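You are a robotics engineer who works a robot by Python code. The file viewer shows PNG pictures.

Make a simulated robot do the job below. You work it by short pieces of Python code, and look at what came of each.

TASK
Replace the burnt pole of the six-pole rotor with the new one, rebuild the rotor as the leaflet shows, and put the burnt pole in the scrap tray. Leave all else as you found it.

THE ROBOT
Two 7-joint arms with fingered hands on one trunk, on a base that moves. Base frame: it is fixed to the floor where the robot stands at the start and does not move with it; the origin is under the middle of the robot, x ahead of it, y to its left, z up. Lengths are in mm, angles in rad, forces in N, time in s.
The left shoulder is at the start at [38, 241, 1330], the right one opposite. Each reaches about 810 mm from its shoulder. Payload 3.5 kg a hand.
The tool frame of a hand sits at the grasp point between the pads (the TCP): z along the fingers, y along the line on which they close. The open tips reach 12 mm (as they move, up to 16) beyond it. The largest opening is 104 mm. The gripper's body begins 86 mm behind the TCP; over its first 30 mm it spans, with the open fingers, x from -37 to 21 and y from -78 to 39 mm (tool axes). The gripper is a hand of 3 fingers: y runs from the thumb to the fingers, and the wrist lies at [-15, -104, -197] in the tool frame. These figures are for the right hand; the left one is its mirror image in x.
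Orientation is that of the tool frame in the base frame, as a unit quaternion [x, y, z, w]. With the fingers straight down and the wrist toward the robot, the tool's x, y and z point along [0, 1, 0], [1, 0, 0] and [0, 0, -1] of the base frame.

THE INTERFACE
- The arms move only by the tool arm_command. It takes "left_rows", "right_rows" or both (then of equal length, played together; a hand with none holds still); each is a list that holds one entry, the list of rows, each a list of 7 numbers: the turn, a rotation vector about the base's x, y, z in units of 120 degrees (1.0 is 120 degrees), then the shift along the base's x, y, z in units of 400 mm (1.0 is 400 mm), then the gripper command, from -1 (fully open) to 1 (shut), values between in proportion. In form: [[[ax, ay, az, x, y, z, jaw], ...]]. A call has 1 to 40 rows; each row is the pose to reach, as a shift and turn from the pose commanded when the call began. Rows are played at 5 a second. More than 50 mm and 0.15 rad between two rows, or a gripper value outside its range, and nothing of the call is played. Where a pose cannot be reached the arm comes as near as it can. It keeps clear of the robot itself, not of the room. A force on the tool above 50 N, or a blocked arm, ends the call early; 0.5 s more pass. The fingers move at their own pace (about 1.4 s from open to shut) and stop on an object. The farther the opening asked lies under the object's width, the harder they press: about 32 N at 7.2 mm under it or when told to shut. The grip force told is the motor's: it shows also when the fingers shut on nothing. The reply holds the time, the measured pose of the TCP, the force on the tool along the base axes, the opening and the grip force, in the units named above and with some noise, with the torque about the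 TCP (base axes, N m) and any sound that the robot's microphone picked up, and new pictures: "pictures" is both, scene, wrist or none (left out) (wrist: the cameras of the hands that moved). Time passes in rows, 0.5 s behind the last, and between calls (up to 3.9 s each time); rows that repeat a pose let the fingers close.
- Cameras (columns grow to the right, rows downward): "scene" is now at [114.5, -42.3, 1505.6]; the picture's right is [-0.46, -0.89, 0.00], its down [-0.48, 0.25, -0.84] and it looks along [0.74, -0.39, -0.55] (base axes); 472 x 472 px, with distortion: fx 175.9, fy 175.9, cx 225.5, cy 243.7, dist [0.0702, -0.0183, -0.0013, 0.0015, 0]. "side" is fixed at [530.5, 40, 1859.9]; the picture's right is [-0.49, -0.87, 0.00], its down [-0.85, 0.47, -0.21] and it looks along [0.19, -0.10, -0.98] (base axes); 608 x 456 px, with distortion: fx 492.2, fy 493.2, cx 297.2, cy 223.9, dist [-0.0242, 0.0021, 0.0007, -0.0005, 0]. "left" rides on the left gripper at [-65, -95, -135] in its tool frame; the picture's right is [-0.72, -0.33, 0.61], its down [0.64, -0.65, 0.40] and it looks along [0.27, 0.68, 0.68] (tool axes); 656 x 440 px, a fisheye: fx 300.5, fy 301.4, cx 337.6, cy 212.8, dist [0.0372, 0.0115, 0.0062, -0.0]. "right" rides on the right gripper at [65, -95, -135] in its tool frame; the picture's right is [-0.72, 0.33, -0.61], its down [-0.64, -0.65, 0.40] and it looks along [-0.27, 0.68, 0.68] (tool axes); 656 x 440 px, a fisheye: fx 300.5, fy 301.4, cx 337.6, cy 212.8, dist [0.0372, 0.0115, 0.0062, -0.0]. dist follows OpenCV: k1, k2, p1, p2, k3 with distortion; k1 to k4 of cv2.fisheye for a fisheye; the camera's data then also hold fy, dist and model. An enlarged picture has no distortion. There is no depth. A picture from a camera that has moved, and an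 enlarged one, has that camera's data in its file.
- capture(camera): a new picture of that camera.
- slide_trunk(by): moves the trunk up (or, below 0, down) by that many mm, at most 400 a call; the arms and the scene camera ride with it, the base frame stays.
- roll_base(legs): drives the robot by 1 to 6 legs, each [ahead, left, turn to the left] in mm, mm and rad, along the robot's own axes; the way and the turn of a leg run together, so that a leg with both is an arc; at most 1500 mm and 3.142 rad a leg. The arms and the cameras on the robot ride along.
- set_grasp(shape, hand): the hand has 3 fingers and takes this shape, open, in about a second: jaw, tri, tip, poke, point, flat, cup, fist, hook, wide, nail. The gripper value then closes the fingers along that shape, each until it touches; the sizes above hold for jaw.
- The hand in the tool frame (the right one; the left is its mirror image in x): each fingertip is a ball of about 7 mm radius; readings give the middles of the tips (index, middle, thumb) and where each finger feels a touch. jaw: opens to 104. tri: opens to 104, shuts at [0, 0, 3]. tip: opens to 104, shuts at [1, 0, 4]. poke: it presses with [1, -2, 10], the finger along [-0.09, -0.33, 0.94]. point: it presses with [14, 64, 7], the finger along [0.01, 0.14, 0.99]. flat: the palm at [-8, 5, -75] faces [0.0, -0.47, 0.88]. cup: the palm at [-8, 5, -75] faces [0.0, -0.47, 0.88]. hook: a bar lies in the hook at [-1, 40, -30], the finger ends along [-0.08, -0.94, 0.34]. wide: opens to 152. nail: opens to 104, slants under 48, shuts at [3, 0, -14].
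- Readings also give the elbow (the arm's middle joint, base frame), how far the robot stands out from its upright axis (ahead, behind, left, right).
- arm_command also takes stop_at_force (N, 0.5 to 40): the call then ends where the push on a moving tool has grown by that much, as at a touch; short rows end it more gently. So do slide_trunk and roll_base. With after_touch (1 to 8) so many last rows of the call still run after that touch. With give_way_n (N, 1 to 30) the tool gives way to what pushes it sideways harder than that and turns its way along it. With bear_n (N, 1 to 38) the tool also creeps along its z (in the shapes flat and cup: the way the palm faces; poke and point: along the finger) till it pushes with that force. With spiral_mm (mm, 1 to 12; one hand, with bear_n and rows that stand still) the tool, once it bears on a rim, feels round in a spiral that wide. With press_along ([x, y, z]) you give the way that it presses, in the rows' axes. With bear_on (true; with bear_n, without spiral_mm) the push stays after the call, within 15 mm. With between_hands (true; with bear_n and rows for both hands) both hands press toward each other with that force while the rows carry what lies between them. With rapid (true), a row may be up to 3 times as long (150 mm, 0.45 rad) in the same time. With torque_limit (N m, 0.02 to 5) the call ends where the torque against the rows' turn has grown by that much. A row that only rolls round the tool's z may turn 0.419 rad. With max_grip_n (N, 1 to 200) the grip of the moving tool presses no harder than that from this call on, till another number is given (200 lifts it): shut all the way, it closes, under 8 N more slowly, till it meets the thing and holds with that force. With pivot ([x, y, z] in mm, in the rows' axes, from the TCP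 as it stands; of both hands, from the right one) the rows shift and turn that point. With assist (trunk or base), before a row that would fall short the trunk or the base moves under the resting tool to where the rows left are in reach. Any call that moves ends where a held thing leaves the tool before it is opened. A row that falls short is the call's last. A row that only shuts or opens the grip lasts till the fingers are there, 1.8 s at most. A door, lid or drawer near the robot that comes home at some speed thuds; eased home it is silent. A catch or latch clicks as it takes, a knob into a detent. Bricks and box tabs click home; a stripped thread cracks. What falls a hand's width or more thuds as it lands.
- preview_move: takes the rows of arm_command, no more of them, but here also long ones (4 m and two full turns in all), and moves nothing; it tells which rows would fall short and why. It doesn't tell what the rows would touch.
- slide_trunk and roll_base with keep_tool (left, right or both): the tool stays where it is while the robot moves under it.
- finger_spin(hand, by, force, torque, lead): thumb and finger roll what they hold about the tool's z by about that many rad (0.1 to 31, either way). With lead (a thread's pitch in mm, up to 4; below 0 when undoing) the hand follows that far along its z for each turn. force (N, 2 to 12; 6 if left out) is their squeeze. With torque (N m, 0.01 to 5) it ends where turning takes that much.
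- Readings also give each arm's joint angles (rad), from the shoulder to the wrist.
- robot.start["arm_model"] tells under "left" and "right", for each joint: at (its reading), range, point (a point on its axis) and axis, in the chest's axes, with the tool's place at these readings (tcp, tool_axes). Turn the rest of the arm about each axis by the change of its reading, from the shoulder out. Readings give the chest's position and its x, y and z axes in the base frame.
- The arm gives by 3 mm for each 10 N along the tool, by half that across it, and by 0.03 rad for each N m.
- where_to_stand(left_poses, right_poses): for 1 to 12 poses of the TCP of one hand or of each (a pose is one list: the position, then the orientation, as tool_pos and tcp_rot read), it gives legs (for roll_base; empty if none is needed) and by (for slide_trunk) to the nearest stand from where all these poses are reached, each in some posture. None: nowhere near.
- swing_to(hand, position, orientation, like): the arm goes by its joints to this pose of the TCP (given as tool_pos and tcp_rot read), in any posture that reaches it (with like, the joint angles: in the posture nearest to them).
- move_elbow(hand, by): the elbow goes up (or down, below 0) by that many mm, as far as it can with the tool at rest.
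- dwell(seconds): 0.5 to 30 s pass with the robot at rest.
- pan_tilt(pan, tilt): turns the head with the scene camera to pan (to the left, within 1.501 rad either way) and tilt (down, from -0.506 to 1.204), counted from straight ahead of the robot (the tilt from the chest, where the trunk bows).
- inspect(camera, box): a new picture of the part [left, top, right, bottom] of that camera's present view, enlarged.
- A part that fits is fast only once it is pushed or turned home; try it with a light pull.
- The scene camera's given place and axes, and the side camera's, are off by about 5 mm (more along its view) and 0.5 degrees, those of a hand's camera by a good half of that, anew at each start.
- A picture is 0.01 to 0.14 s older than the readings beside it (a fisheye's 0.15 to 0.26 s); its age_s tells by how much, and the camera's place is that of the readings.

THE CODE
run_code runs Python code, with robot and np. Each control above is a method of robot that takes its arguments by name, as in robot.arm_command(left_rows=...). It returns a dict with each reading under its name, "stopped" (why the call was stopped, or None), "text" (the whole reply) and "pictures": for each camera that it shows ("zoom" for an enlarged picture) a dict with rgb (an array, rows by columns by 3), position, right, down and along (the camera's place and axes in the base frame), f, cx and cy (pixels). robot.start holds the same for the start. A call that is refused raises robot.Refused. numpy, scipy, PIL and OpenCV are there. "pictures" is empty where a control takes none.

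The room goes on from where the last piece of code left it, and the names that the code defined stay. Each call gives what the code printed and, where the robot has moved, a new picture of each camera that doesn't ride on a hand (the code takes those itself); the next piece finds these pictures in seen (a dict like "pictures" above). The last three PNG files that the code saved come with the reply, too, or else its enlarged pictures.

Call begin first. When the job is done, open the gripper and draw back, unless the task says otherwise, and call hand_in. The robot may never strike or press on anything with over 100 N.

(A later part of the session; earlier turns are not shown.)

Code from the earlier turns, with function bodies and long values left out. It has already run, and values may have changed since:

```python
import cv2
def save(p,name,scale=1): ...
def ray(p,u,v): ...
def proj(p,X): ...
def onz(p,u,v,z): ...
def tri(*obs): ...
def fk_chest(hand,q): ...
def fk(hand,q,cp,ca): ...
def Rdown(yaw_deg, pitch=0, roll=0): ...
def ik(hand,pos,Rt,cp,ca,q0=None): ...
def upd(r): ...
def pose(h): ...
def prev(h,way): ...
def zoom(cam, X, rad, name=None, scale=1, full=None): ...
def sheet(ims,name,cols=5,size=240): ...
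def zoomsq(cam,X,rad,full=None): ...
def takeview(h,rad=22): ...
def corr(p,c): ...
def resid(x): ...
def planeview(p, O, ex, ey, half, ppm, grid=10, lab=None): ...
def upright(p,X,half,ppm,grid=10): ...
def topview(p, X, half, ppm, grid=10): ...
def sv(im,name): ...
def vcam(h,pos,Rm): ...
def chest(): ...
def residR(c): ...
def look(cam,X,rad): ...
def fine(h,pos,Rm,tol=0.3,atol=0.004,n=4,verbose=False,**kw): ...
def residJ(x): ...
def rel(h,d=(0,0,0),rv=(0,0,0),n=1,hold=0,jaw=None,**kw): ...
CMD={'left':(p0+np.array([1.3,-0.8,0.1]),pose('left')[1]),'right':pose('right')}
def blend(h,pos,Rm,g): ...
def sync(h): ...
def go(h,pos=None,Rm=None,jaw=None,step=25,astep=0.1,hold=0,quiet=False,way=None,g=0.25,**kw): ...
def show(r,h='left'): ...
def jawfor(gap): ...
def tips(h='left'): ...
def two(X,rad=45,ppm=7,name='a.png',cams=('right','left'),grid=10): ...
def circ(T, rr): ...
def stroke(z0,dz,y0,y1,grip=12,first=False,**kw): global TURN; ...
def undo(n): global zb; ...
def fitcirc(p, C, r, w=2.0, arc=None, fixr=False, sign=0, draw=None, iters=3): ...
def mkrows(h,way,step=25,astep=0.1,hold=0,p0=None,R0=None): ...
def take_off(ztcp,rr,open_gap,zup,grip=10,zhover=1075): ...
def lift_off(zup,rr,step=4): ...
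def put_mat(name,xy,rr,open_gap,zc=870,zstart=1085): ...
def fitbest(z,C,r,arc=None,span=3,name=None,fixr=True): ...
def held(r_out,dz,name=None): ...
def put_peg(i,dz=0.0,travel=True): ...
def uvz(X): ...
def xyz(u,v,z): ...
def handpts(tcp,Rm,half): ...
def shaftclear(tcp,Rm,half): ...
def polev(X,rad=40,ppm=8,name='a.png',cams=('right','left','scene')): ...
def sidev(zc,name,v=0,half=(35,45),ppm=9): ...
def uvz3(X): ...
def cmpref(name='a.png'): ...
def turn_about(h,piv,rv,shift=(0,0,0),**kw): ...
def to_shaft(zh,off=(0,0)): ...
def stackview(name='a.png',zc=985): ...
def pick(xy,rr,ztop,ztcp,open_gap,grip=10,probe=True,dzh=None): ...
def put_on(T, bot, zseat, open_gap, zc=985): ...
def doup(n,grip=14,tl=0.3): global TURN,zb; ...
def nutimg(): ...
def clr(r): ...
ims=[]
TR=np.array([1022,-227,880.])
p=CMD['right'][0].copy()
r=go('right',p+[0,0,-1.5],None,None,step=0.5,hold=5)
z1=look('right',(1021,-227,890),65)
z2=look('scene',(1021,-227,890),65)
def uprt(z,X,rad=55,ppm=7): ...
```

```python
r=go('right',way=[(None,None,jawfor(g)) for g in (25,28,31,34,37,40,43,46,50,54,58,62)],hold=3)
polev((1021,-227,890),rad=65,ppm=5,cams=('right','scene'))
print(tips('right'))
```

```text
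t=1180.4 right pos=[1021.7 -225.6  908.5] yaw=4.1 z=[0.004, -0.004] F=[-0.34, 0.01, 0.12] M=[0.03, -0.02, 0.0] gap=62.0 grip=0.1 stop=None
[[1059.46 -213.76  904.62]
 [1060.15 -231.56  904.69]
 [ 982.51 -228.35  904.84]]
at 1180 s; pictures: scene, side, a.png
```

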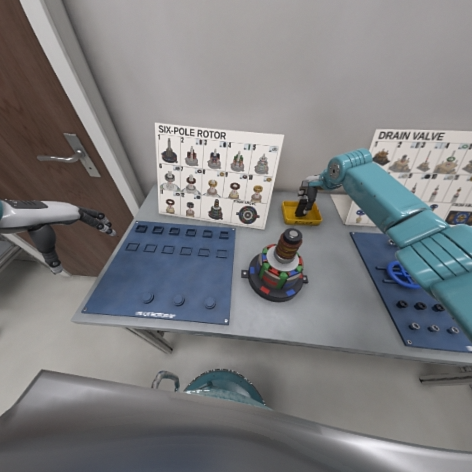

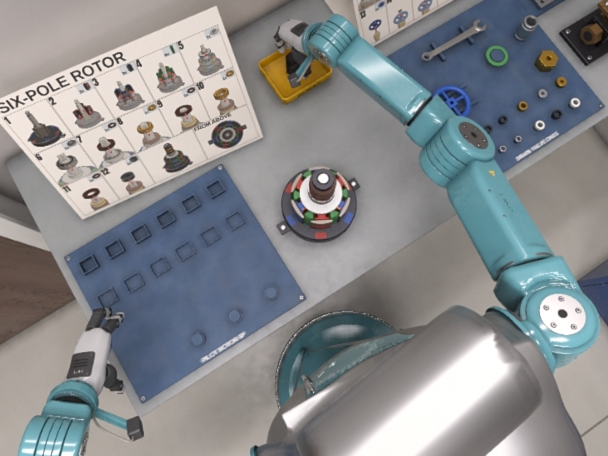

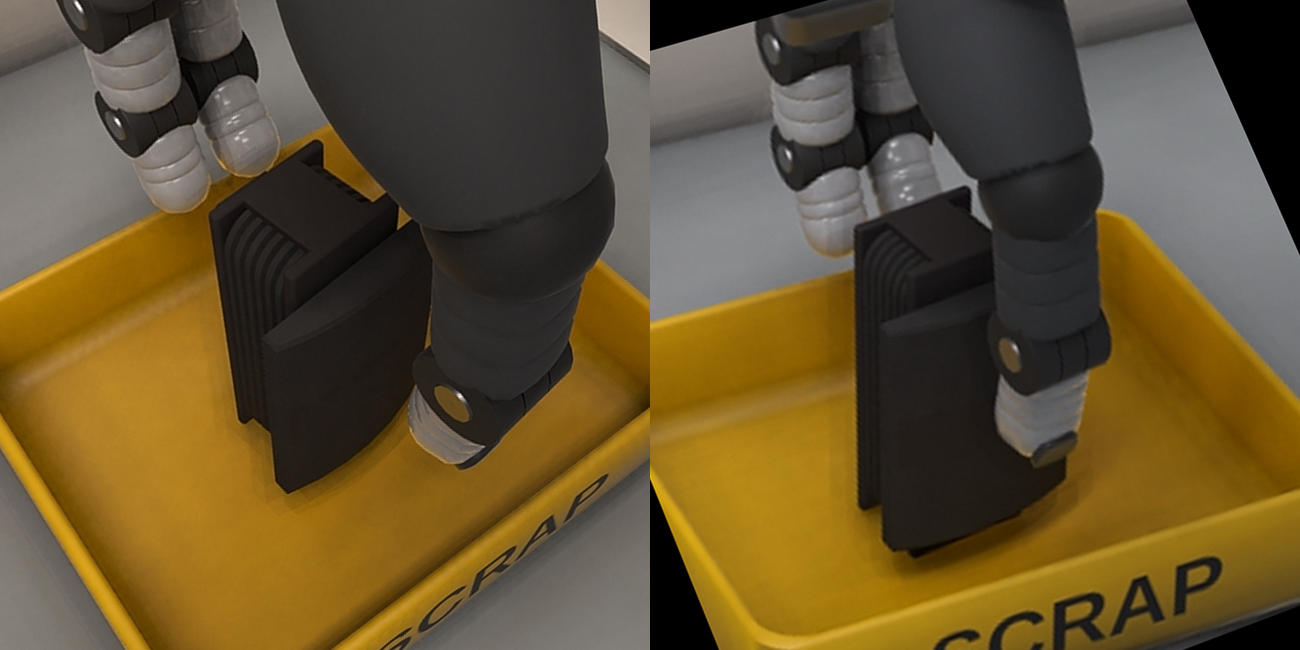

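```python
p=CMD['right'][0].copy()
r=go('right',(p[0],p[1],1000),None,None,step=10,hold=1); clr(r)
r=go('right',(905,-250,1050),Rdown(6),-1,step=18,hold=1); clr(r)
r=upd(robot.slide_trunk(by=130)); sync('right'); sync('left'); show(r,'right'); show(r,'left')
r=go('right',way=[((780,-290,1180),Rdown(12),-1),((660,-330,1170),Rdown(20),-1)],step=22,hold=1); clr(r)
a=look('side',(1022,-227,885),110); b=look('scene',(1022,-227,885),100)
sv(np.concatenate([cv2.resize(a['rgb'],(600,600)),cv2.resize(b['rgb'],(600,600))],1),'a.png')
a=look('side',(729,-123,940),130); b=look('scene',(729,-123,950),130)
sv(np.concatenate([cv2.resize(a['rgb'],(800,800)),cv2.resize(b['rgb'],(800,800))],1),'b.png')
z=robot.inspect(camera='side',box=[0,0,270,230])['pictures']['zoom']; sv(cv2.resize(z['rgb'],None,fx=2,fy=2,interpolation=cv2.INTER_CUBIC),'c.png')
```

```text
t=1182.8 right pos=[1022.8 -225.  1000.9] yaw=4.1 z=[0.004, -0.004] F=[-0.7, 0.9, -0.7] M=[-0.02, 0.0, 0.02] gap=62.0 grip=0.1 stop=None
elbow [658.4, -328.9, 1141.2] clear [220. 218. 237.] q [1.489, 0.3, -0.922, 0.841, 0.798, -1.218, 0.332]
t=1184.9 right pos=[ 903.8 -251.6 1051.4] yaw=5.9 z=[0.001, 0.001] F=[-0.4, 0.6, -0.4] M=[0.0, 0.0, -0.02] gap=98.3 grip=0.2 stop=None
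elbow [607.0, -433.7, 1120.1] clear [297. 260. 338.] q [1.36, 0.672, -0.843, 1.627, 0.904, -1.539, 0.586]
t=1187.0 right pos=[ 905.2 -249.4 1178.3] yaw=6.0 z=[-0.006, 0.005] F=[-0.6, 0.1, 0.5] M=[0.01, 0.03, -0.04] gap=98.3 grip=0.0 stop=None
t=1187.0 left pos=[ 640.1  319.5 1148.9] yaw=-20.1 z=[0.002, 0.001] F=[0.4, -0.1, 0.5] M=[-0.02, 0.03, 0.02] gap=98.8 grip=0.1 stop=None
t=1190.0 right pos=[ 658.3 -331.8 1171.2] yaw=19.7 z=[0.007, -0.007] F=[-0.7, 0.2, 0.9] M=[-0.01, 0.03, 0.02] gap=98.3 grip=0.1 stop=None
elbow [396.3, -539.9, 1208.9] clear [507. 444. 502.] q [0.323, 1.127, 0.161, 2.414, 1.281, -1.604, 0.426]
at 1190 s; pictures: scene, side, a.png, b.png, c.png
```

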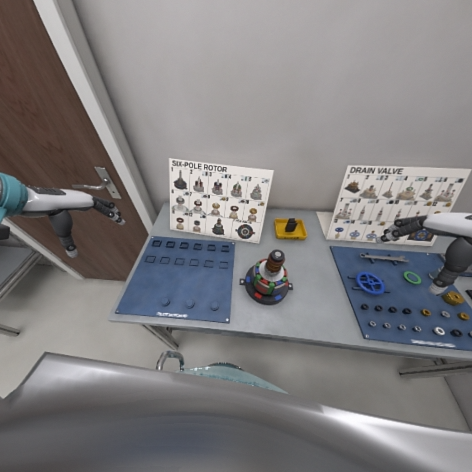

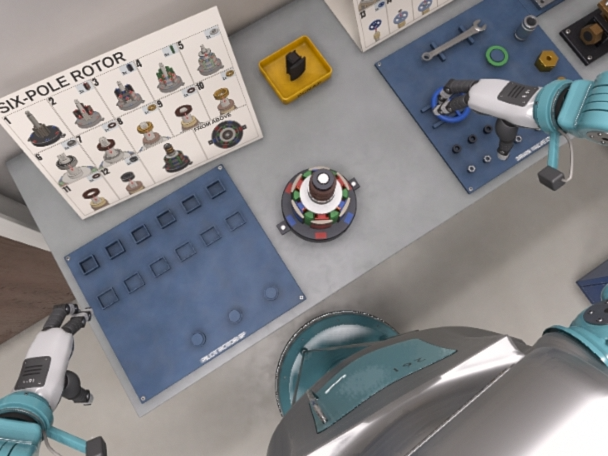

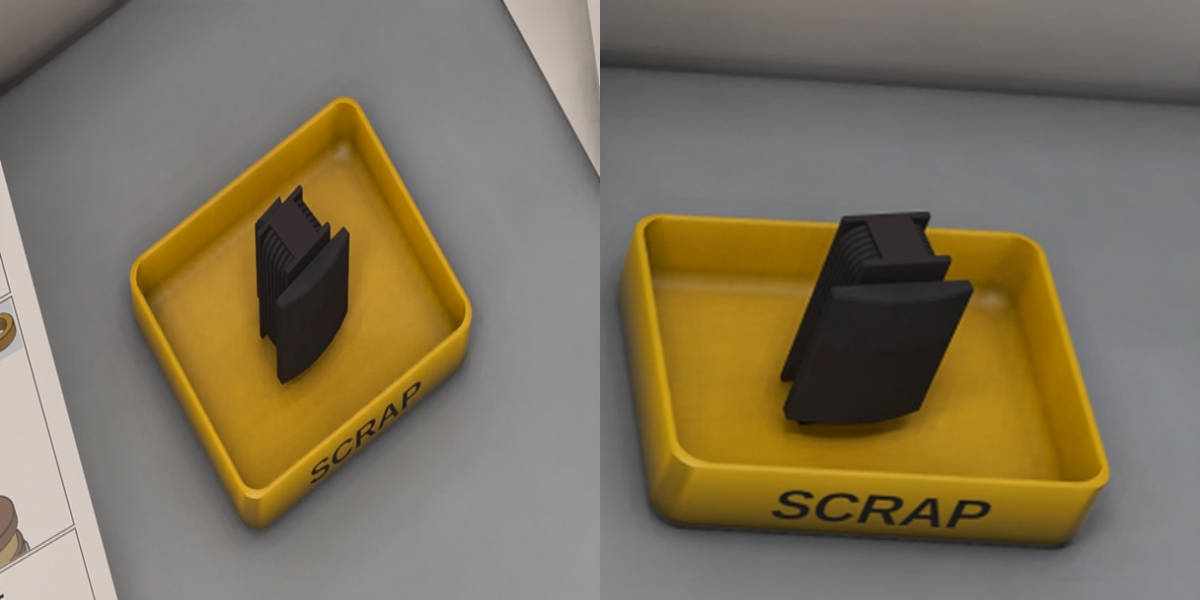

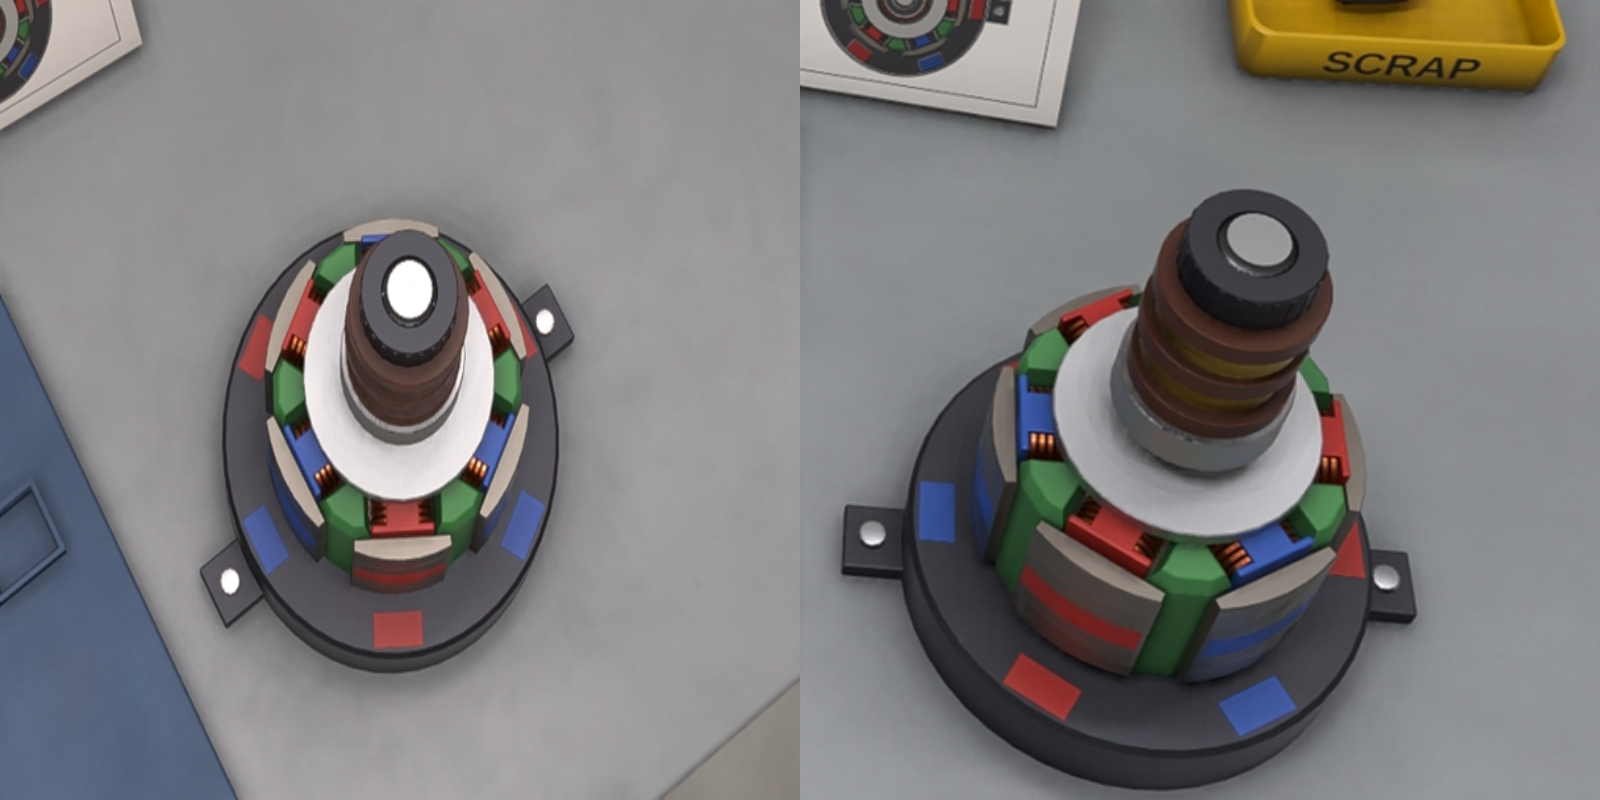

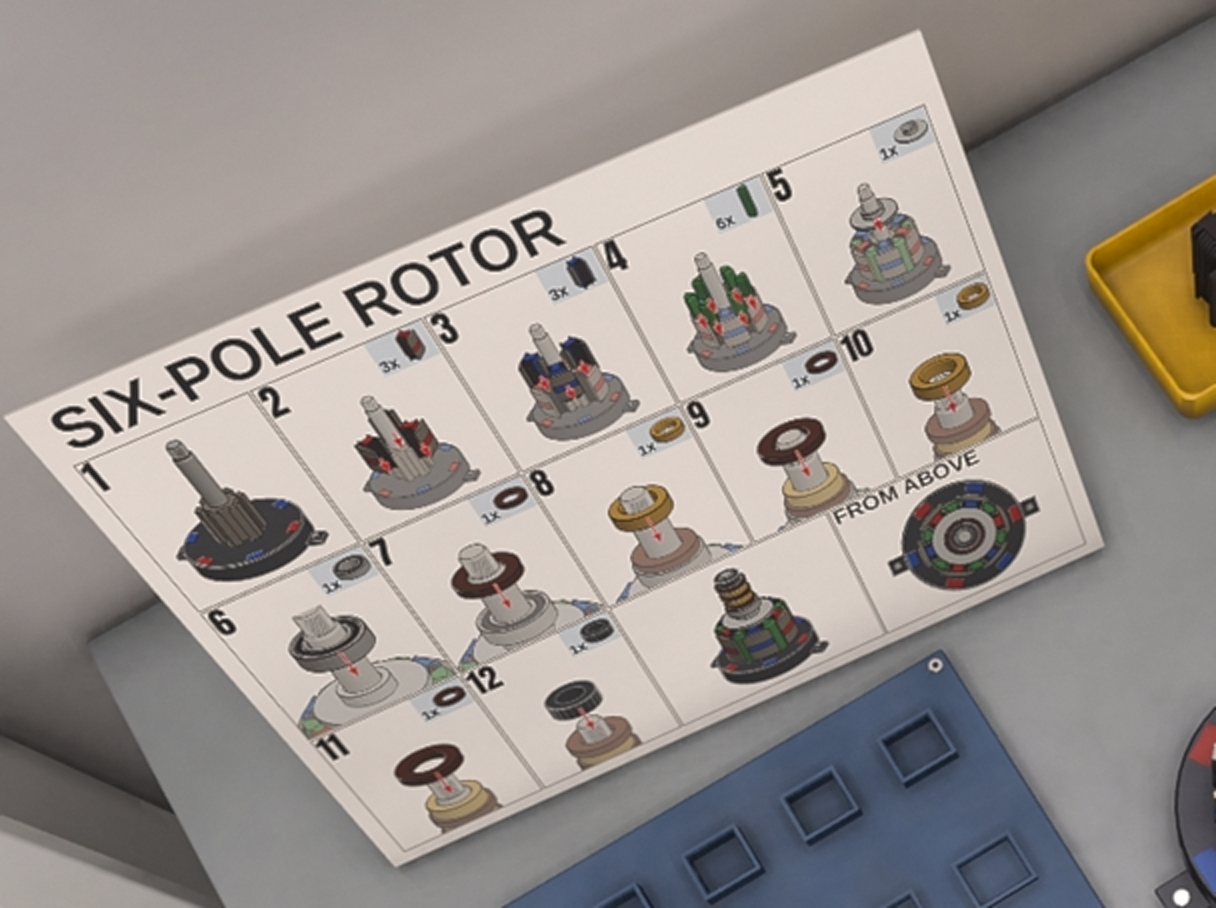

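```python
r=upd(robot.dwell(seconds=3)); show(r,'right'); show(r,'left')
a=robot.start['pictures']['side']['rgb']; b=robot.capture(camera='side')['pictures']['side']['rgb']
sv(cv2.resize(np.concatenate([a,b],1),None,fx=1.6,fy=1.6,interpolation=cv2.INTER_CUBIC),'a.png')
```

```text
t=1193.0 right pos=[ 658.2 -332.1 1171.3] yaw=19.6 z=[0.009, -0.001] F=[-0.04, 0.04, -0.09] M=[0.01, 0.01, 0.0] gap=98.3 grip=0.1 stop=None
t=1193.0 left pos=[ 640.8  319.1 1150.2] yaw=-20.1 z=[0.0, 0.003] F=[-0.01, 0.16, -0.08] M=[0.0, 0.01, 0.01] gap=98.8 grip=0.2 stop=None
at 1193 s; pictures: scene, side, a.png
```

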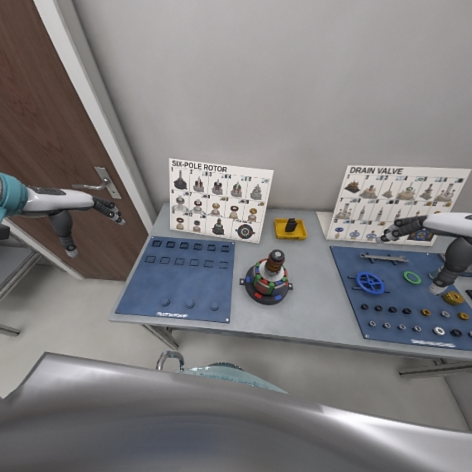

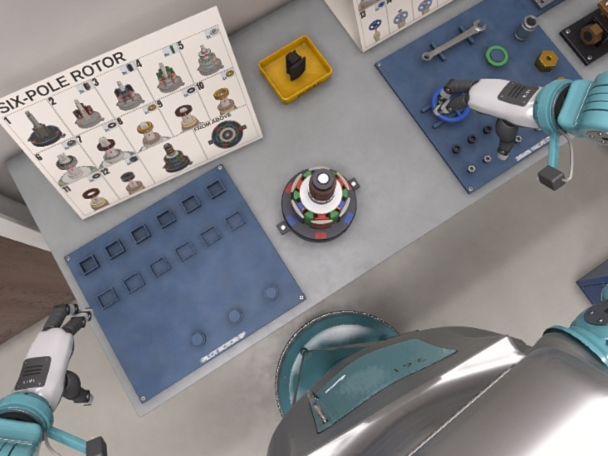

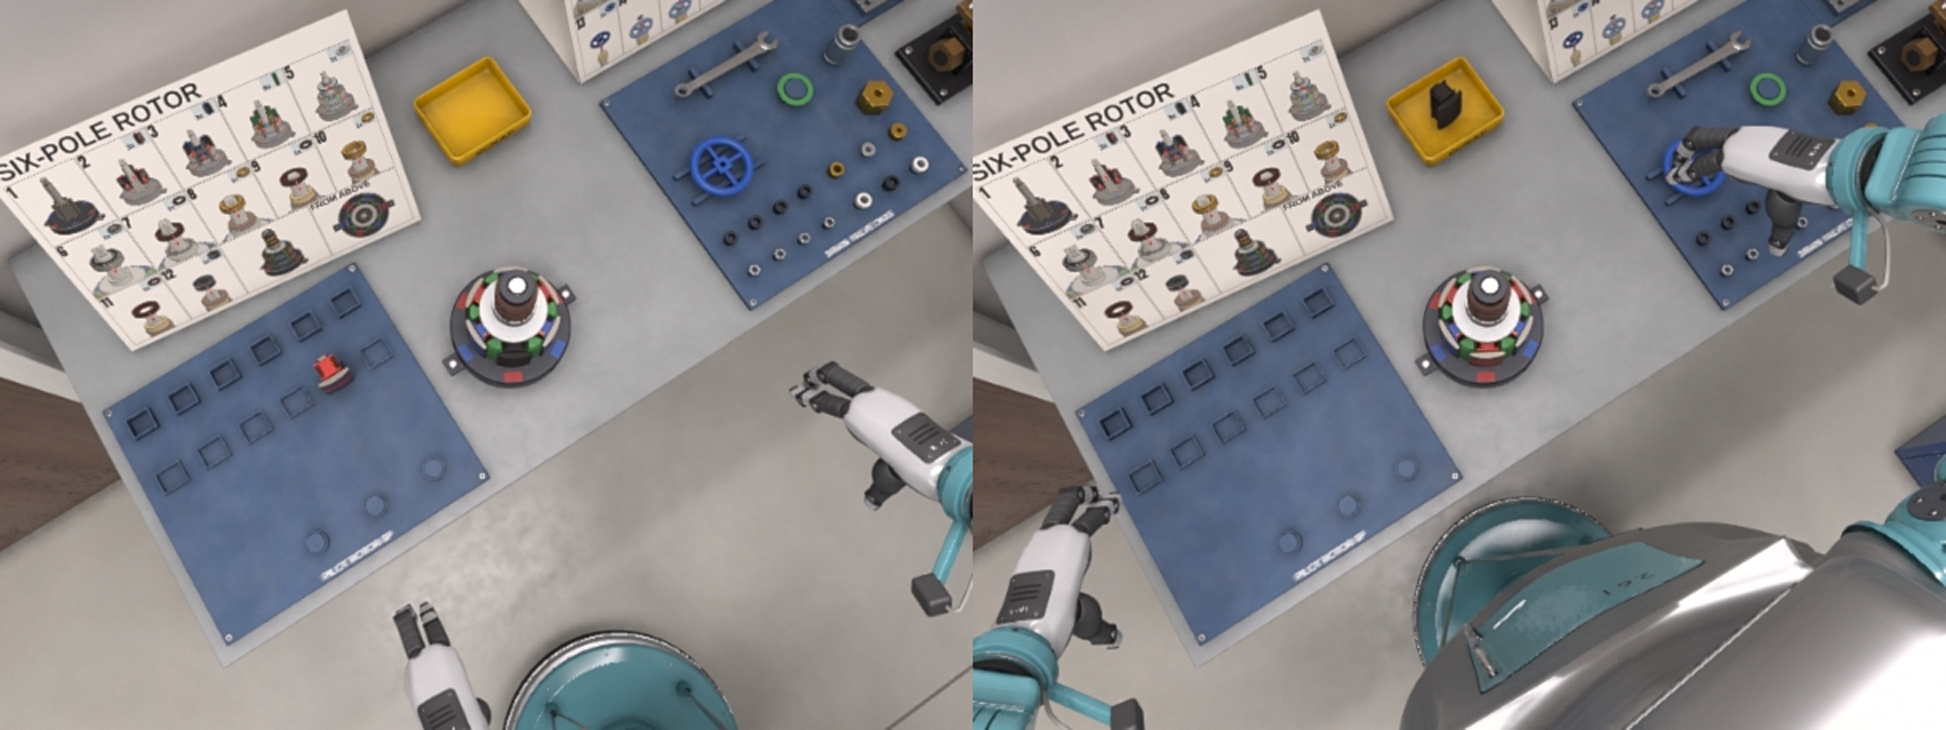

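Request:
hand_in()

```text
Handed in.
```

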